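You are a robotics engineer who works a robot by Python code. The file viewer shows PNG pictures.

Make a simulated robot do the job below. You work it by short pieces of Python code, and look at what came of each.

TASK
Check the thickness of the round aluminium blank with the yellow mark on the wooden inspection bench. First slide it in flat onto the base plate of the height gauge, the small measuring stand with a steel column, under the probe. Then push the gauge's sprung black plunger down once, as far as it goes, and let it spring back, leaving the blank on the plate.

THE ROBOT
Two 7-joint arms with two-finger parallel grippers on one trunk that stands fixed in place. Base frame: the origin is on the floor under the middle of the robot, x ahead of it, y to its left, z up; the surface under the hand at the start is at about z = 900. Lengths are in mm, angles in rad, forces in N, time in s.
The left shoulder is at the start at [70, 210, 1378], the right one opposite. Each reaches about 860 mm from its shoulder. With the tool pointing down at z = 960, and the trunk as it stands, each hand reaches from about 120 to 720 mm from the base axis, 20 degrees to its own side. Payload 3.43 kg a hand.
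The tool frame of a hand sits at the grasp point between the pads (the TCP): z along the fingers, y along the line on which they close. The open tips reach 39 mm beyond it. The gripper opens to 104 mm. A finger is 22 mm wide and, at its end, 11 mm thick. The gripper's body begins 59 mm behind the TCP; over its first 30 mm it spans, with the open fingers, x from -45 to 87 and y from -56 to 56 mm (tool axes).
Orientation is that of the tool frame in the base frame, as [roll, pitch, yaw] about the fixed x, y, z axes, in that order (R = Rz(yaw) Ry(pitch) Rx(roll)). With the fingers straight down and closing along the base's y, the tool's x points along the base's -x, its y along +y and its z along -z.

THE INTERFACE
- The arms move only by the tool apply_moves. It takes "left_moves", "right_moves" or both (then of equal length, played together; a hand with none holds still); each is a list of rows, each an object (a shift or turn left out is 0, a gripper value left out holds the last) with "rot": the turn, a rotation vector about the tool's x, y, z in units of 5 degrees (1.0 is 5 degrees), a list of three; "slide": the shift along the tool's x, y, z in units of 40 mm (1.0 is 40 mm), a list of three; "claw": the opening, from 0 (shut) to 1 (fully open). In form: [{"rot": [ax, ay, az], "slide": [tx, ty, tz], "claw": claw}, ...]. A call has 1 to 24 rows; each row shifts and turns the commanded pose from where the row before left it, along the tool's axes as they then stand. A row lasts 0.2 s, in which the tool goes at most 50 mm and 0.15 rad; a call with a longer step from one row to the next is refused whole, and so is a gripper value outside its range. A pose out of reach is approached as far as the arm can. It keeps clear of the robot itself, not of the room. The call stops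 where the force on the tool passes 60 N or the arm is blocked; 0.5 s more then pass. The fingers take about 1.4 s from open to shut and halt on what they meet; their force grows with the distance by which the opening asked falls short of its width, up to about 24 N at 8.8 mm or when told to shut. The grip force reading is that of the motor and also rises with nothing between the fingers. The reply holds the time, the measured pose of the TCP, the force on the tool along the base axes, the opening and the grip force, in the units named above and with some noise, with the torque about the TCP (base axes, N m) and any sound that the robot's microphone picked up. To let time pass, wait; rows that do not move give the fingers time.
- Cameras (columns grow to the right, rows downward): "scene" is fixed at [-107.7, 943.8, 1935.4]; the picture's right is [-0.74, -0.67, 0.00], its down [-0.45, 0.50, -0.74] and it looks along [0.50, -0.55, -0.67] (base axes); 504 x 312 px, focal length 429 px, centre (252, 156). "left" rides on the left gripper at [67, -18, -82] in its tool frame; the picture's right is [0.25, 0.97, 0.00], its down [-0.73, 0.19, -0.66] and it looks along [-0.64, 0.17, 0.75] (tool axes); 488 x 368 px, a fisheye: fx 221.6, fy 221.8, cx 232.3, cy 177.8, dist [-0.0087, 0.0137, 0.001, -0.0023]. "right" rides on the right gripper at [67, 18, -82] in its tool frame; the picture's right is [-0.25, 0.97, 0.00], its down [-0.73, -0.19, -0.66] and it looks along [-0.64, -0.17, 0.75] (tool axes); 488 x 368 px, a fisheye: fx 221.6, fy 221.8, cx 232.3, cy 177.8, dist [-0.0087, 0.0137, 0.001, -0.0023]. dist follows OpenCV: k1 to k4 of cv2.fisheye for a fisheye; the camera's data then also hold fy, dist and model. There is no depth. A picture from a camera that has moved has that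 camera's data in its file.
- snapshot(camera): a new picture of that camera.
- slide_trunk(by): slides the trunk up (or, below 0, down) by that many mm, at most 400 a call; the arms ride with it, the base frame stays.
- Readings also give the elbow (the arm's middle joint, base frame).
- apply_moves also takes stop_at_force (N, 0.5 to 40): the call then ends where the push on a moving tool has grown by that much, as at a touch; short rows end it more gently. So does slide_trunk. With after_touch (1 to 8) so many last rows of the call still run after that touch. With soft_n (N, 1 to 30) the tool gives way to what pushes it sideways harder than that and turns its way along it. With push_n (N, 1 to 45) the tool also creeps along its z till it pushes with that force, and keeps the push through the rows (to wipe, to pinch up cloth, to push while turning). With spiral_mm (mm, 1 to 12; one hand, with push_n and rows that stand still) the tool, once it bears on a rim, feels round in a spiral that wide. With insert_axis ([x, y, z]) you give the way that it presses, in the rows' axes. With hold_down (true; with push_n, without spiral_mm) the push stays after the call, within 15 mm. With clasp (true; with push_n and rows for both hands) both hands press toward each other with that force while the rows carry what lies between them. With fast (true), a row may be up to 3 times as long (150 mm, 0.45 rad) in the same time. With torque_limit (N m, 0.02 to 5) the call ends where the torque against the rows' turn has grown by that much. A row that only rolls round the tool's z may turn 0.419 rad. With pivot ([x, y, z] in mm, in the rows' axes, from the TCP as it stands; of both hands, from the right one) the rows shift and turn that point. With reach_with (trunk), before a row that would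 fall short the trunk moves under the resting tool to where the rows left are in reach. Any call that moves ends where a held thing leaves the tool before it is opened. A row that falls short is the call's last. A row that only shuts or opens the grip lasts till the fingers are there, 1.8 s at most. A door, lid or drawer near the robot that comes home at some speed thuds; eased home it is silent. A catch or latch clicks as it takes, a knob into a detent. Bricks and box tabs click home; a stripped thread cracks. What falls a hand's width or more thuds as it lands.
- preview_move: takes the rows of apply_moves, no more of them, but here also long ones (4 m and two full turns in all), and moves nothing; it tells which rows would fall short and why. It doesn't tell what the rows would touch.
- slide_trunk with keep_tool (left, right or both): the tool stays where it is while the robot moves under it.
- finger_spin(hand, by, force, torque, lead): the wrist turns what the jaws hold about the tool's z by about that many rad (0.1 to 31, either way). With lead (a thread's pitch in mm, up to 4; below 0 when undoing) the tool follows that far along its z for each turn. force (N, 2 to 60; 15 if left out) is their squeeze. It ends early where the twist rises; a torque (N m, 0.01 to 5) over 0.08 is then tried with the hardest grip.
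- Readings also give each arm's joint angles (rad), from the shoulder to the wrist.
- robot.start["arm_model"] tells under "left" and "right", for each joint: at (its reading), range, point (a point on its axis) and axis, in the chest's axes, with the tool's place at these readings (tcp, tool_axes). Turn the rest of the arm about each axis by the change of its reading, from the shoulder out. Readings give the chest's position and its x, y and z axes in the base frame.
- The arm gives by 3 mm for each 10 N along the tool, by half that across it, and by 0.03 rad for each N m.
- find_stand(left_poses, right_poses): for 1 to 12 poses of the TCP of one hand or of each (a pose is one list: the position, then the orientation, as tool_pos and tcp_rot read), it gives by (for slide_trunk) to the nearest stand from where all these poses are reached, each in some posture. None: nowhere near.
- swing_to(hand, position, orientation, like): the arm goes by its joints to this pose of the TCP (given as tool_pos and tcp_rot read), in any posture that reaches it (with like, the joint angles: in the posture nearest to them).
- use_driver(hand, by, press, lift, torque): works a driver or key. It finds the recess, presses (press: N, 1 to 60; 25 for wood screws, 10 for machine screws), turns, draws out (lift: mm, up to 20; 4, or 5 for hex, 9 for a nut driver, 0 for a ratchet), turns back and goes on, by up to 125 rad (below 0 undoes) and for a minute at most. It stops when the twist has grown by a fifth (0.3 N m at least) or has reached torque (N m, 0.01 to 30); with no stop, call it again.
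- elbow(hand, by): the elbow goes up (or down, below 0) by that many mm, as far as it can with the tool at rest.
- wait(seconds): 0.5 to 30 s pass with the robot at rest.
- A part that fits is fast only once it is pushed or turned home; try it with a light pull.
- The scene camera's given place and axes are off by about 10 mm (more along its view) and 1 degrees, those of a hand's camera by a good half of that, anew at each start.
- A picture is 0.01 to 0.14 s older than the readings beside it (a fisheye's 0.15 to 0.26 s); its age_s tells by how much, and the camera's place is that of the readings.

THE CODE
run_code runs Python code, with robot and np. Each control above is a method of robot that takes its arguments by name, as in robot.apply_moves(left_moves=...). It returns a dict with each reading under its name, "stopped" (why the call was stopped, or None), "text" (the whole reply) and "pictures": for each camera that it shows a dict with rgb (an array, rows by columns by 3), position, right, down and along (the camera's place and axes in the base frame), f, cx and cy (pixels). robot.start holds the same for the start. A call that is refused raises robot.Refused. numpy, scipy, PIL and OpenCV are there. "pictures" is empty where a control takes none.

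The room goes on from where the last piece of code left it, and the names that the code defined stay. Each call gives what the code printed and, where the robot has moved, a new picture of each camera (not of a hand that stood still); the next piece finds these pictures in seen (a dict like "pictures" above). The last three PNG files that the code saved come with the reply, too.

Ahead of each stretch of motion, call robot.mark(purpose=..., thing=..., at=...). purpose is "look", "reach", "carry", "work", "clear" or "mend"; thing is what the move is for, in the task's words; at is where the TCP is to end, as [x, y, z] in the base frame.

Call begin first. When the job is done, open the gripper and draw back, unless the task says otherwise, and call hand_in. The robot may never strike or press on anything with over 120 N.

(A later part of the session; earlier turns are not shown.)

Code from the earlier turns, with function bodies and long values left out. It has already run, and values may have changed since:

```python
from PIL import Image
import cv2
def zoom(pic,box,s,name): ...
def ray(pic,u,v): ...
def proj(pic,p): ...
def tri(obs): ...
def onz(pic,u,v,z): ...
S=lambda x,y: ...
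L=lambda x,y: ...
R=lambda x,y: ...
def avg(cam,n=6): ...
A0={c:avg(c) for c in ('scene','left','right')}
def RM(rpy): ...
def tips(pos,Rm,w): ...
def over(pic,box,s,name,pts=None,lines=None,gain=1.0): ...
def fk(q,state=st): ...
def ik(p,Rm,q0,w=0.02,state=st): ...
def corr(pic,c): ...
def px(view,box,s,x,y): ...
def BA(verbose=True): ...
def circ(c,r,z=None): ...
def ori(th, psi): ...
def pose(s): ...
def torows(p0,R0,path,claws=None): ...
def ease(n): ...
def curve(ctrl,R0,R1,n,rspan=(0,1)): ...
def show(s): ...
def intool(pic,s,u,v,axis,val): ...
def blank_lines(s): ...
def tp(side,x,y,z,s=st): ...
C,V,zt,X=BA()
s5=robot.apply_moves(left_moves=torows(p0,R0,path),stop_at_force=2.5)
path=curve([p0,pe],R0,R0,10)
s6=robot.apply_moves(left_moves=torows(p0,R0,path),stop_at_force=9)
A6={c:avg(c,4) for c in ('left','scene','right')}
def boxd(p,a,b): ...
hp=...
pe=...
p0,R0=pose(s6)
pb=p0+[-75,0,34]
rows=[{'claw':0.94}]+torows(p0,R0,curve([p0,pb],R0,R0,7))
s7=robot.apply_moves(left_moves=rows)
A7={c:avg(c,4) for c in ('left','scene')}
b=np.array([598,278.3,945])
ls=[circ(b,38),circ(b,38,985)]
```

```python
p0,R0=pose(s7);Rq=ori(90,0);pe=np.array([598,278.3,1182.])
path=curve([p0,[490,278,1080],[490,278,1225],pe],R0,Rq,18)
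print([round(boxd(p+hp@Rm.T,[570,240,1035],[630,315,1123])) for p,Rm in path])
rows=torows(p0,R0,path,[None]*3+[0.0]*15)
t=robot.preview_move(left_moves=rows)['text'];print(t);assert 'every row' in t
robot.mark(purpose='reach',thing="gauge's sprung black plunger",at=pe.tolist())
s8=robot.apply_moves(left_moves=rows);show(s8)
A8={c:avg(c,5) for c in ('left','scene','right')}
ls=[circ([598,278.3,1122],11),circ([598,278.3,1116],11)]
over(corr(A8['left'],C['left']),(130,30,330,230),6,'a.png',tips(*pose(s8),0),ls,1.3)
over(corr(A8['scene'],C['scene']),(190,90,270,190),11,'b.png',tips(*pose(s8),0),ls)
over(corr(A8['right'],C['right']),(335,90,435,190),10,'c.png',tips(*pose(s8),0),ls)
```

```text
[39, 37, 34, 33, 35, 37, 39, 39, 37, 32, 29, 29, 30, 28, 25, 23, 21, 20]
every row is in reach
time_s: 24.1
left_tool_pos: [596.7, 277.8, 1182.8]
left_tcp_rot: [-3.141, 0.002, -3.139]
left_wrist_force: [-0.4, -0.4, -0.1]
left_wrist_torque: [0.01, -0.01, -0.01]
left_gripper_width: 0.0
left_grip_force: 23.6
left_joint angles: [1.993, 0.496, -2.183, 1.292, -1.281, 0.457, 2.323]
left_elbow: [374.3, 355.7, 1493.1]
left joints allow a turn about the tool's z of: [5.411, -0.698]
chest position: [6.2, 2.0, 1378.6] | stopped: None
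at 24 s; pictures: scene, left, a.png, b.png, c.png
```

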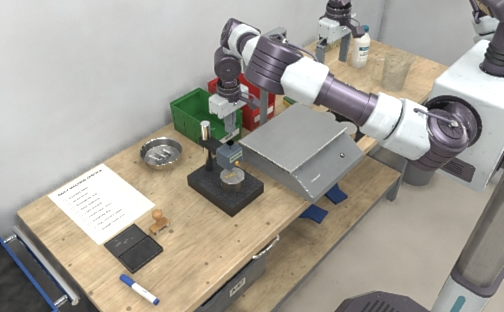

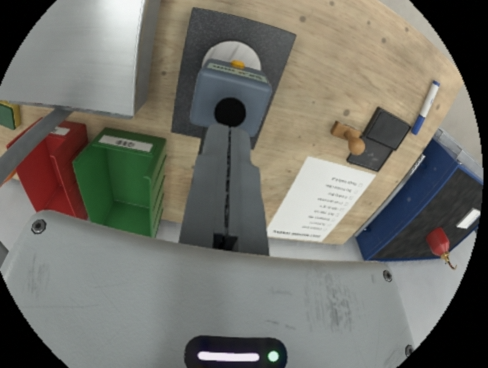

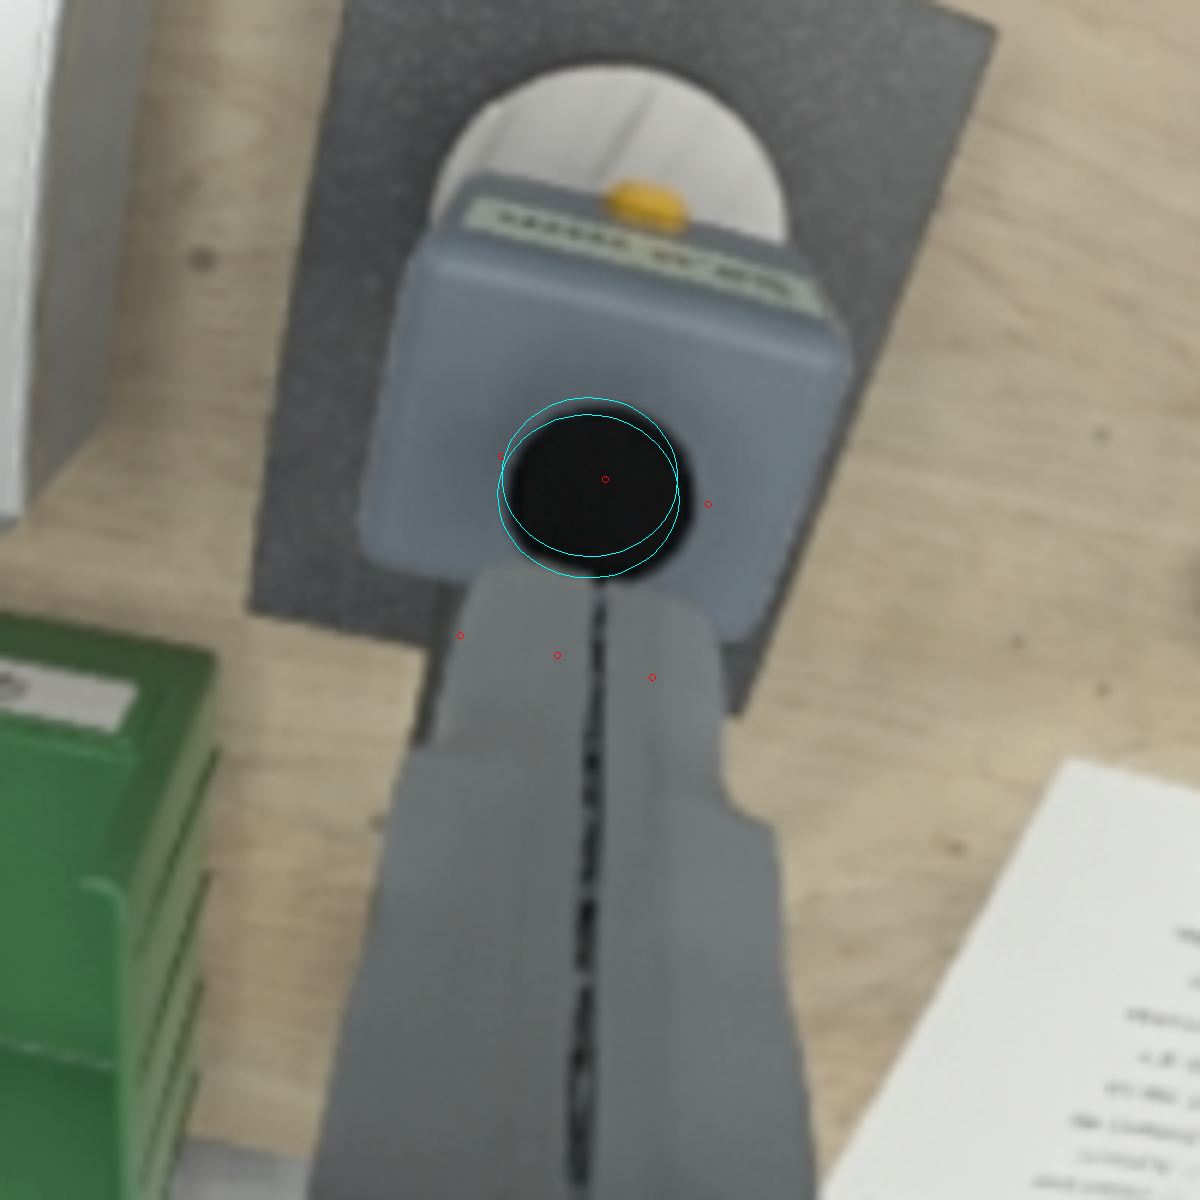

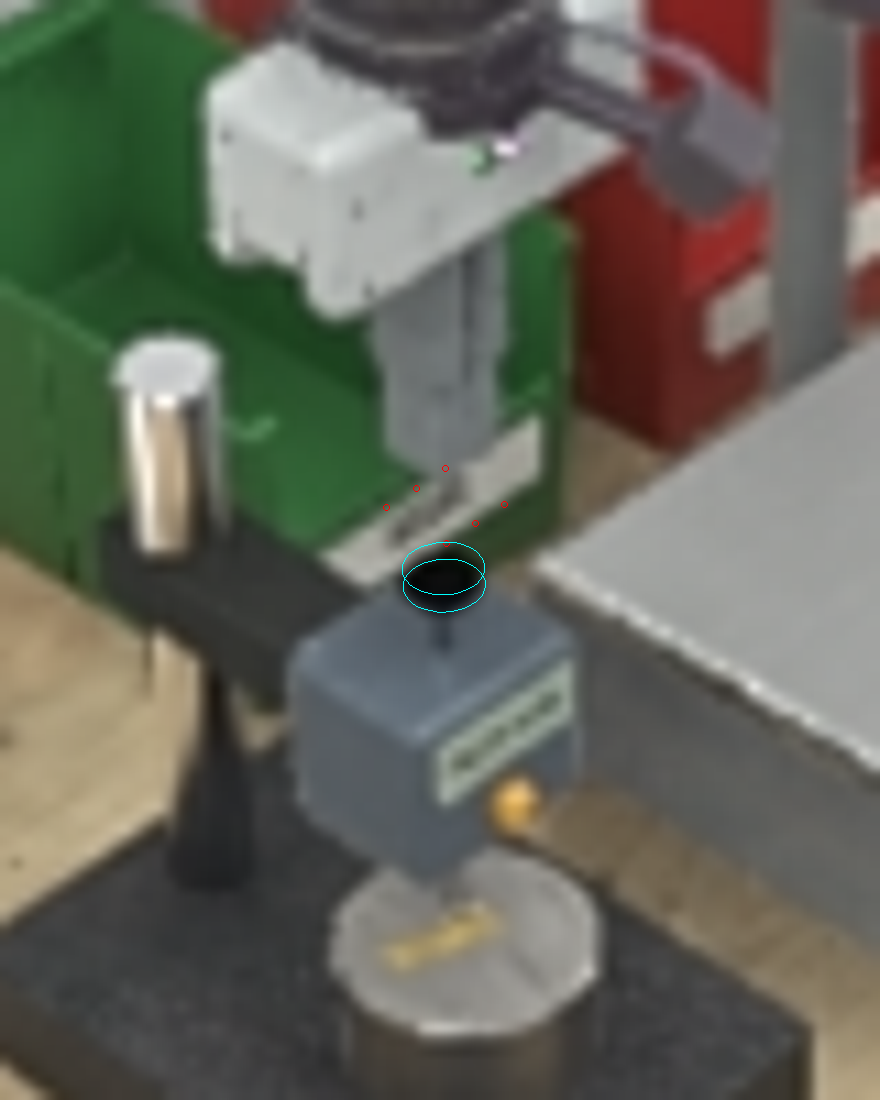

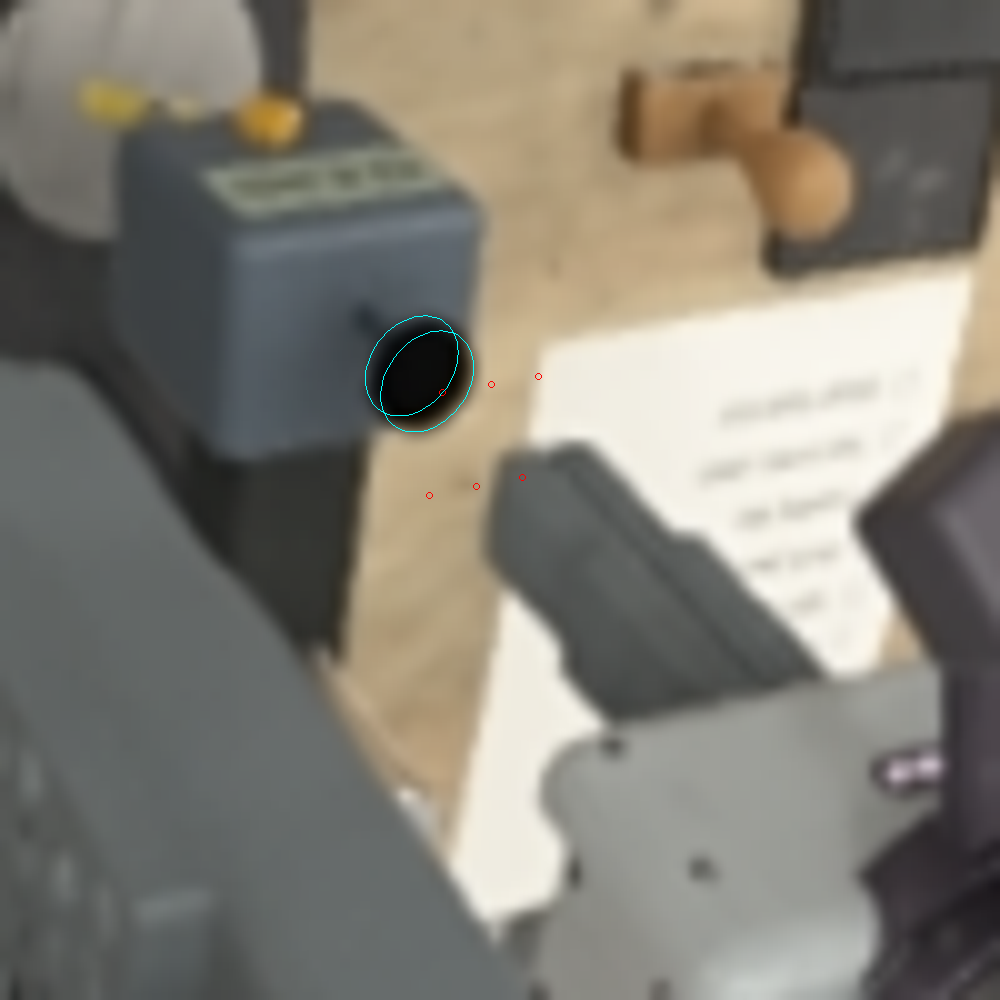

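```python
print(intool(A8['left'],s8,130+600/6-.5,30+575/6-.5,0,11))
p0,R0=pose(s8)
zs=list(np.linspace(p0[2],1144,9)[1:])+[1141,1138.5,1136,1134,1132]+list(np.arange(1130.5,1117,-1.5))
path=[(np.r_[p0[:2]+(np.array([598.3,279.0])-p0[:2])*min(1,(i+1)/6),z],R0) for i,z in enumerate(zs)]
print(len(path))
robot.mark(purpose='work',thing="gauge's sprung black plunger",at=[598.3,279.0,1129.0])
s9=robot.apply_moves(left_moves=torows(p0,R0,path),stop_at_force=15);show(s9)
A9={c:avg(c,5) for c in ('left','scene','right')}
def face(pic,name):
    yy,zz=np.meshgrid(np.linspace(325,232,744),np.linspace(1130,1030,800))
    uv=proj(pic,np.c_[np.full(yy.size,575.5),yy.ravel(),zz.ravel()]).reshape(800,744,2).astype(np.float32)
    Image.fromarray(np.clip(cv2.remap(np.array(pic['rgb'],np.float32),uv[...,0],uv[...,1],cv2.INTER_CUBIC),0,255).astype(np.uint8)).resize((372,400)).save(name)
face(corr(A9['left'],C['left']),'a.png')
over(corr(A9['scene'],C['scene']),(190,90,270,190),11,'b.png')
over(corr(A9['right'],C['right']),(325,80,425,180),10,'c.png')
```

```text
[11.  -0.1 17.5]
22
time_s: 28.4
left_tool_pos: [599.8, 279.8, 1130.6]
left_tcp_rot: [3.14, 0.001, -3.138]
left_wrist_force: [-1.7, 0.6, 3.5]
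left_wrist_torque: [0.02, 0.06, 0.01]
left_gripper_width: 0.0
left_grip_force: 18.7
left_joint angles: [1.885, 0.504, -2.169, 1.272, -1.222, 0.384, 2.328]
left_elbow: [381.8, 359.3, 1463.9]
left joints allow a turn about the tool's z of: [5.411, -0.698]
chest position: [5.3, 1.2, 1378.9]
heard: click
stopped in row 19 (left hand): the force on the tool changed by as much as was asked; the commanded pose now lies on the row's line, as far along as the tool got | stopped: stopped in row 19 (left hand): the force on the tool changed by as much as was asked; the commanded pose now lies on the row's line, as far along as the tool got
at 28 s; pictures: scene, left, a.png, b.png, c.png
```

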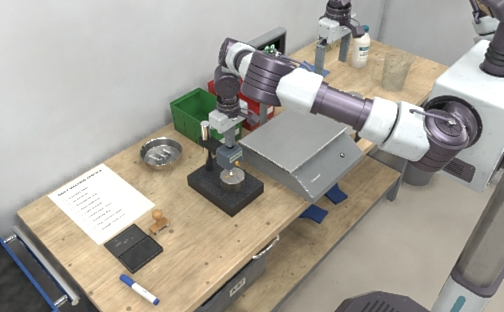

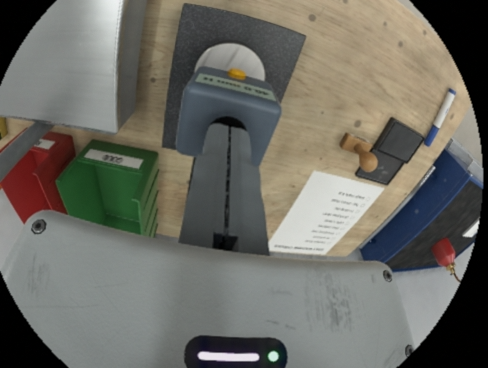

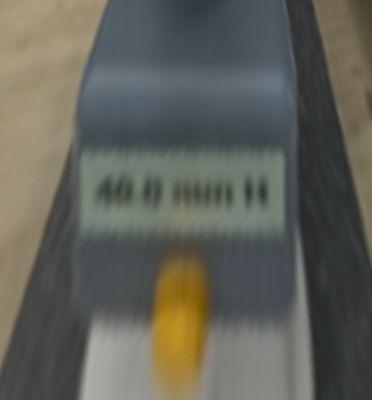

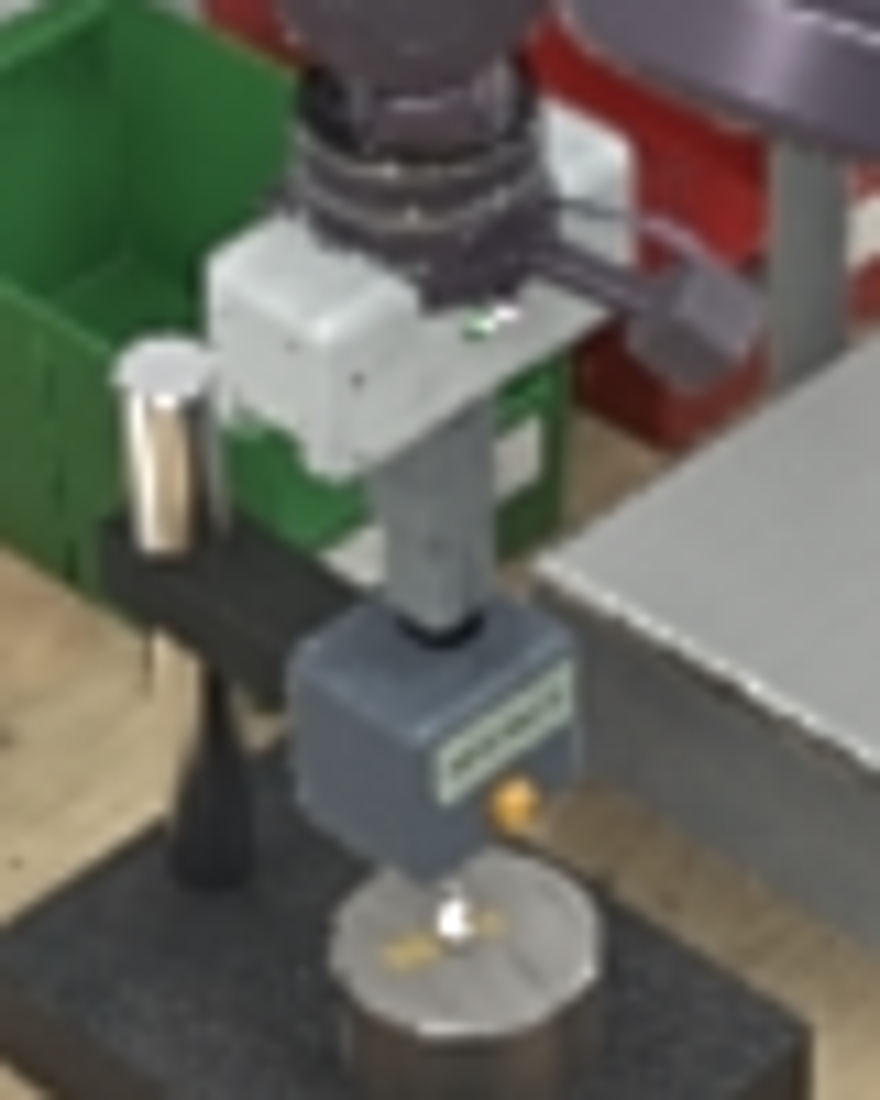

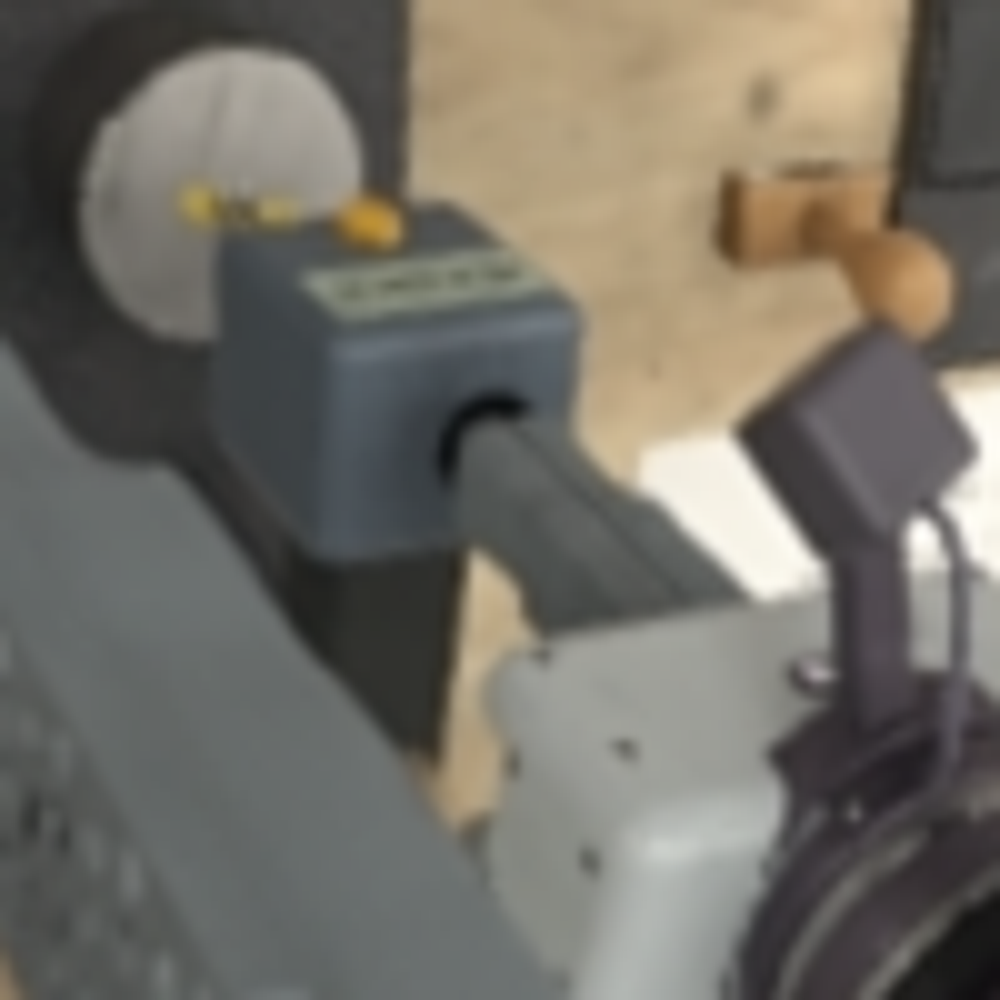

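```python
p0,R0=pose(s9);pe=np.array([515,285,1225.])
path=curve([p0,p0+[0,0,60],p0+[0,0,92],pe],R0,R0,14)
cl=[1.0 if p[2]>1188 else None for p,_ in path]
rows=torows(p0,R0,path,cl)
t=robot.preview_move(left_moves=rows)['text'];print(t);assert 'every row' in t
robot.mark(purpose='clear',thing="gauge's sprung black plunger",at=pe.tolist())
s10=robot.apply_moves(left_moves=rows);show(s10)
A10={c:avg(c,5) for c in ('left','scene','right')}
face(corr(A10['left'],C['left']),'a.png')
im=np.concatenate([A0['scene']['rgb'][100:290,130:290],A10['scene']['rgb'][100:290,130:290]],1)
Image.fromarray(im.astype(np.uint8)).resize((1600,950),Image.BICUBIC).save('b.png')
over(corr(A10['right'],C['right']),(300,55,420,175),8,'c.png',None,ls+[circ([598,278.3,985],38)])
```

```text
every row is in reach
time_s: 31.6
left_tool_pos: [514.9, 284.7, 1224.6]
left_tcp_rot: [3.137, -0.003, -3.14]
left_wrist_force: [-1.2, -0.1, 0.1]
left_wrist_torque: [-0.02, 0.01, -0.02]
left_gripper_width: 104.1
left_grip_force: 0.1
left_joint angles: [2.21, 0.663, -2.213, 1.735, -1.279, 0.443, 2.548]
left_elbow: [314.1, 407.9, 1538.2]
left joints allow a turn about the tool's z of: [5.585, -0.349]
chest position: [5.1, 1.5, 1378.8] | stopped: None
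at 32 s; pictures: scene, left, a.png, b.png, c.png
```

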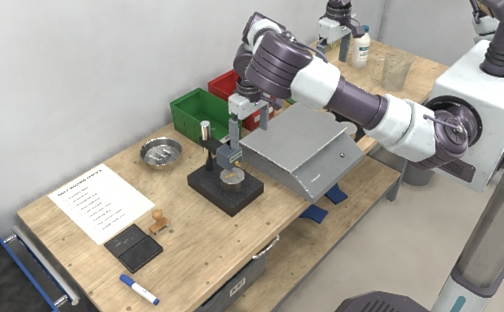

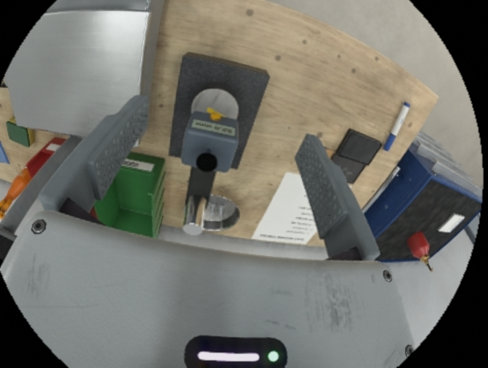

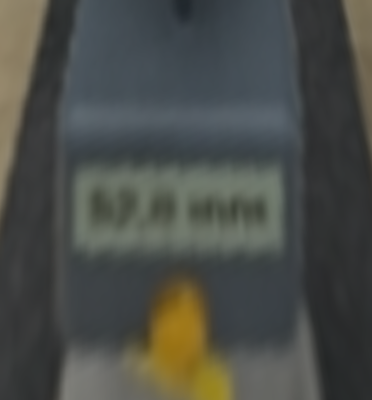

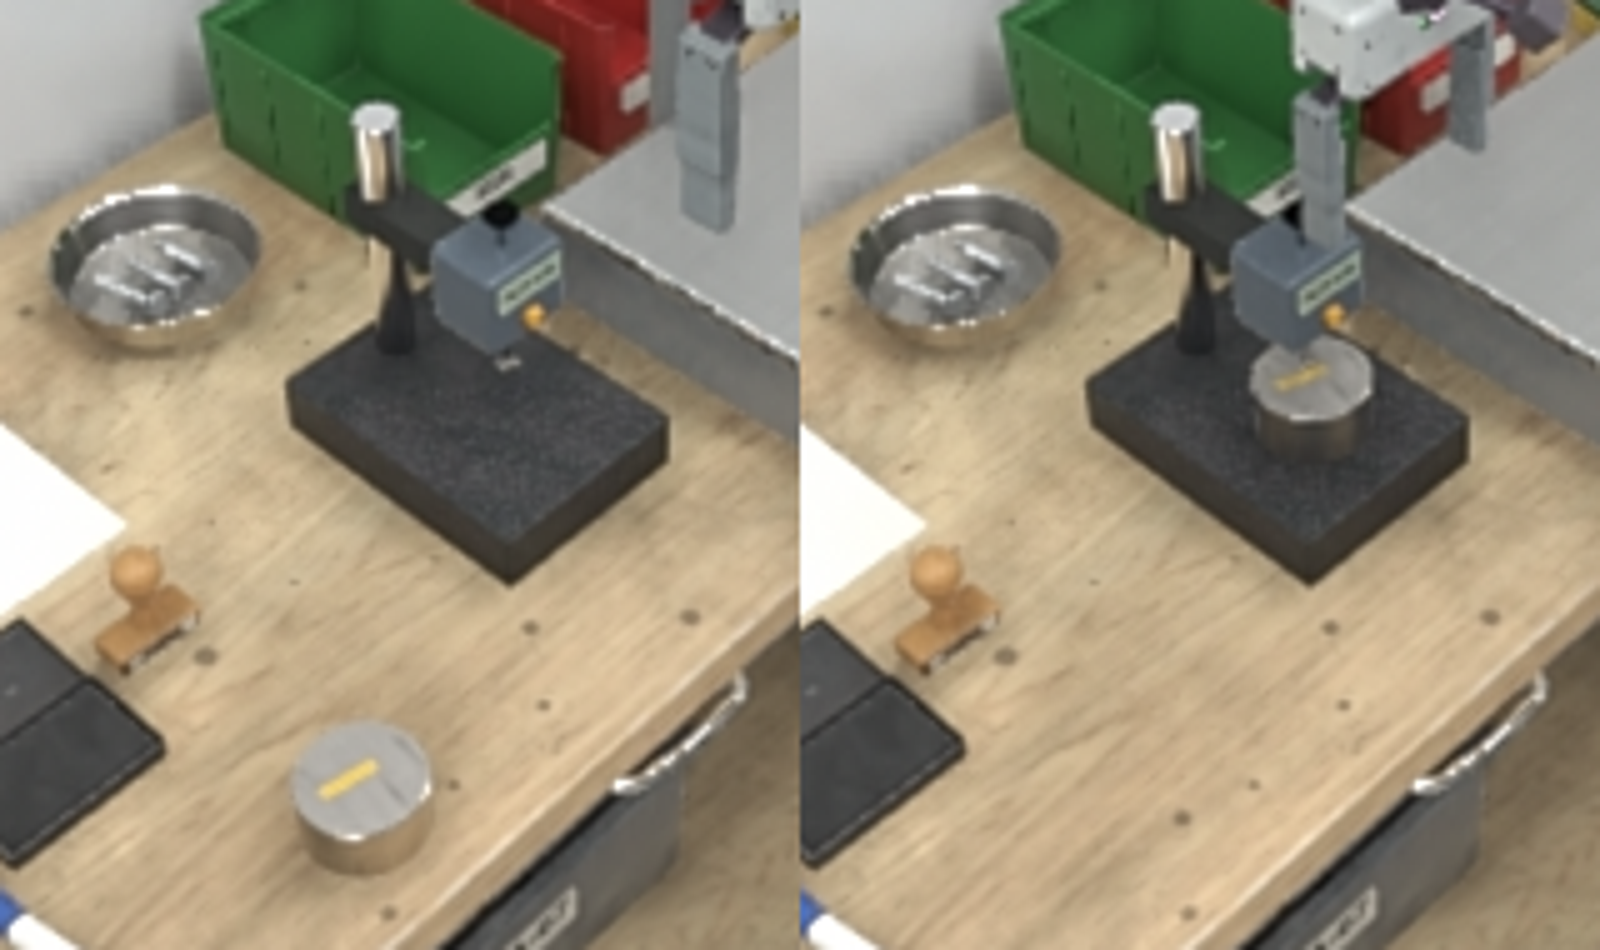

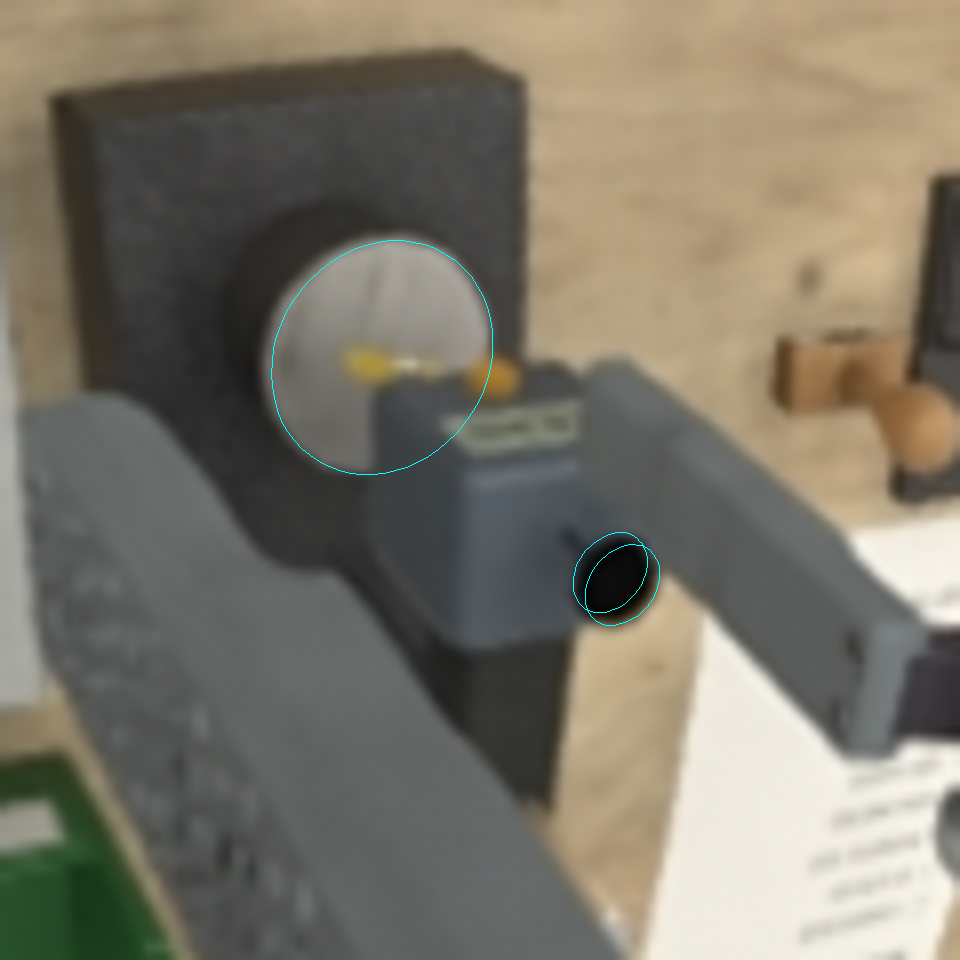

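Request:
hand_in()

```text
Handed in.
```

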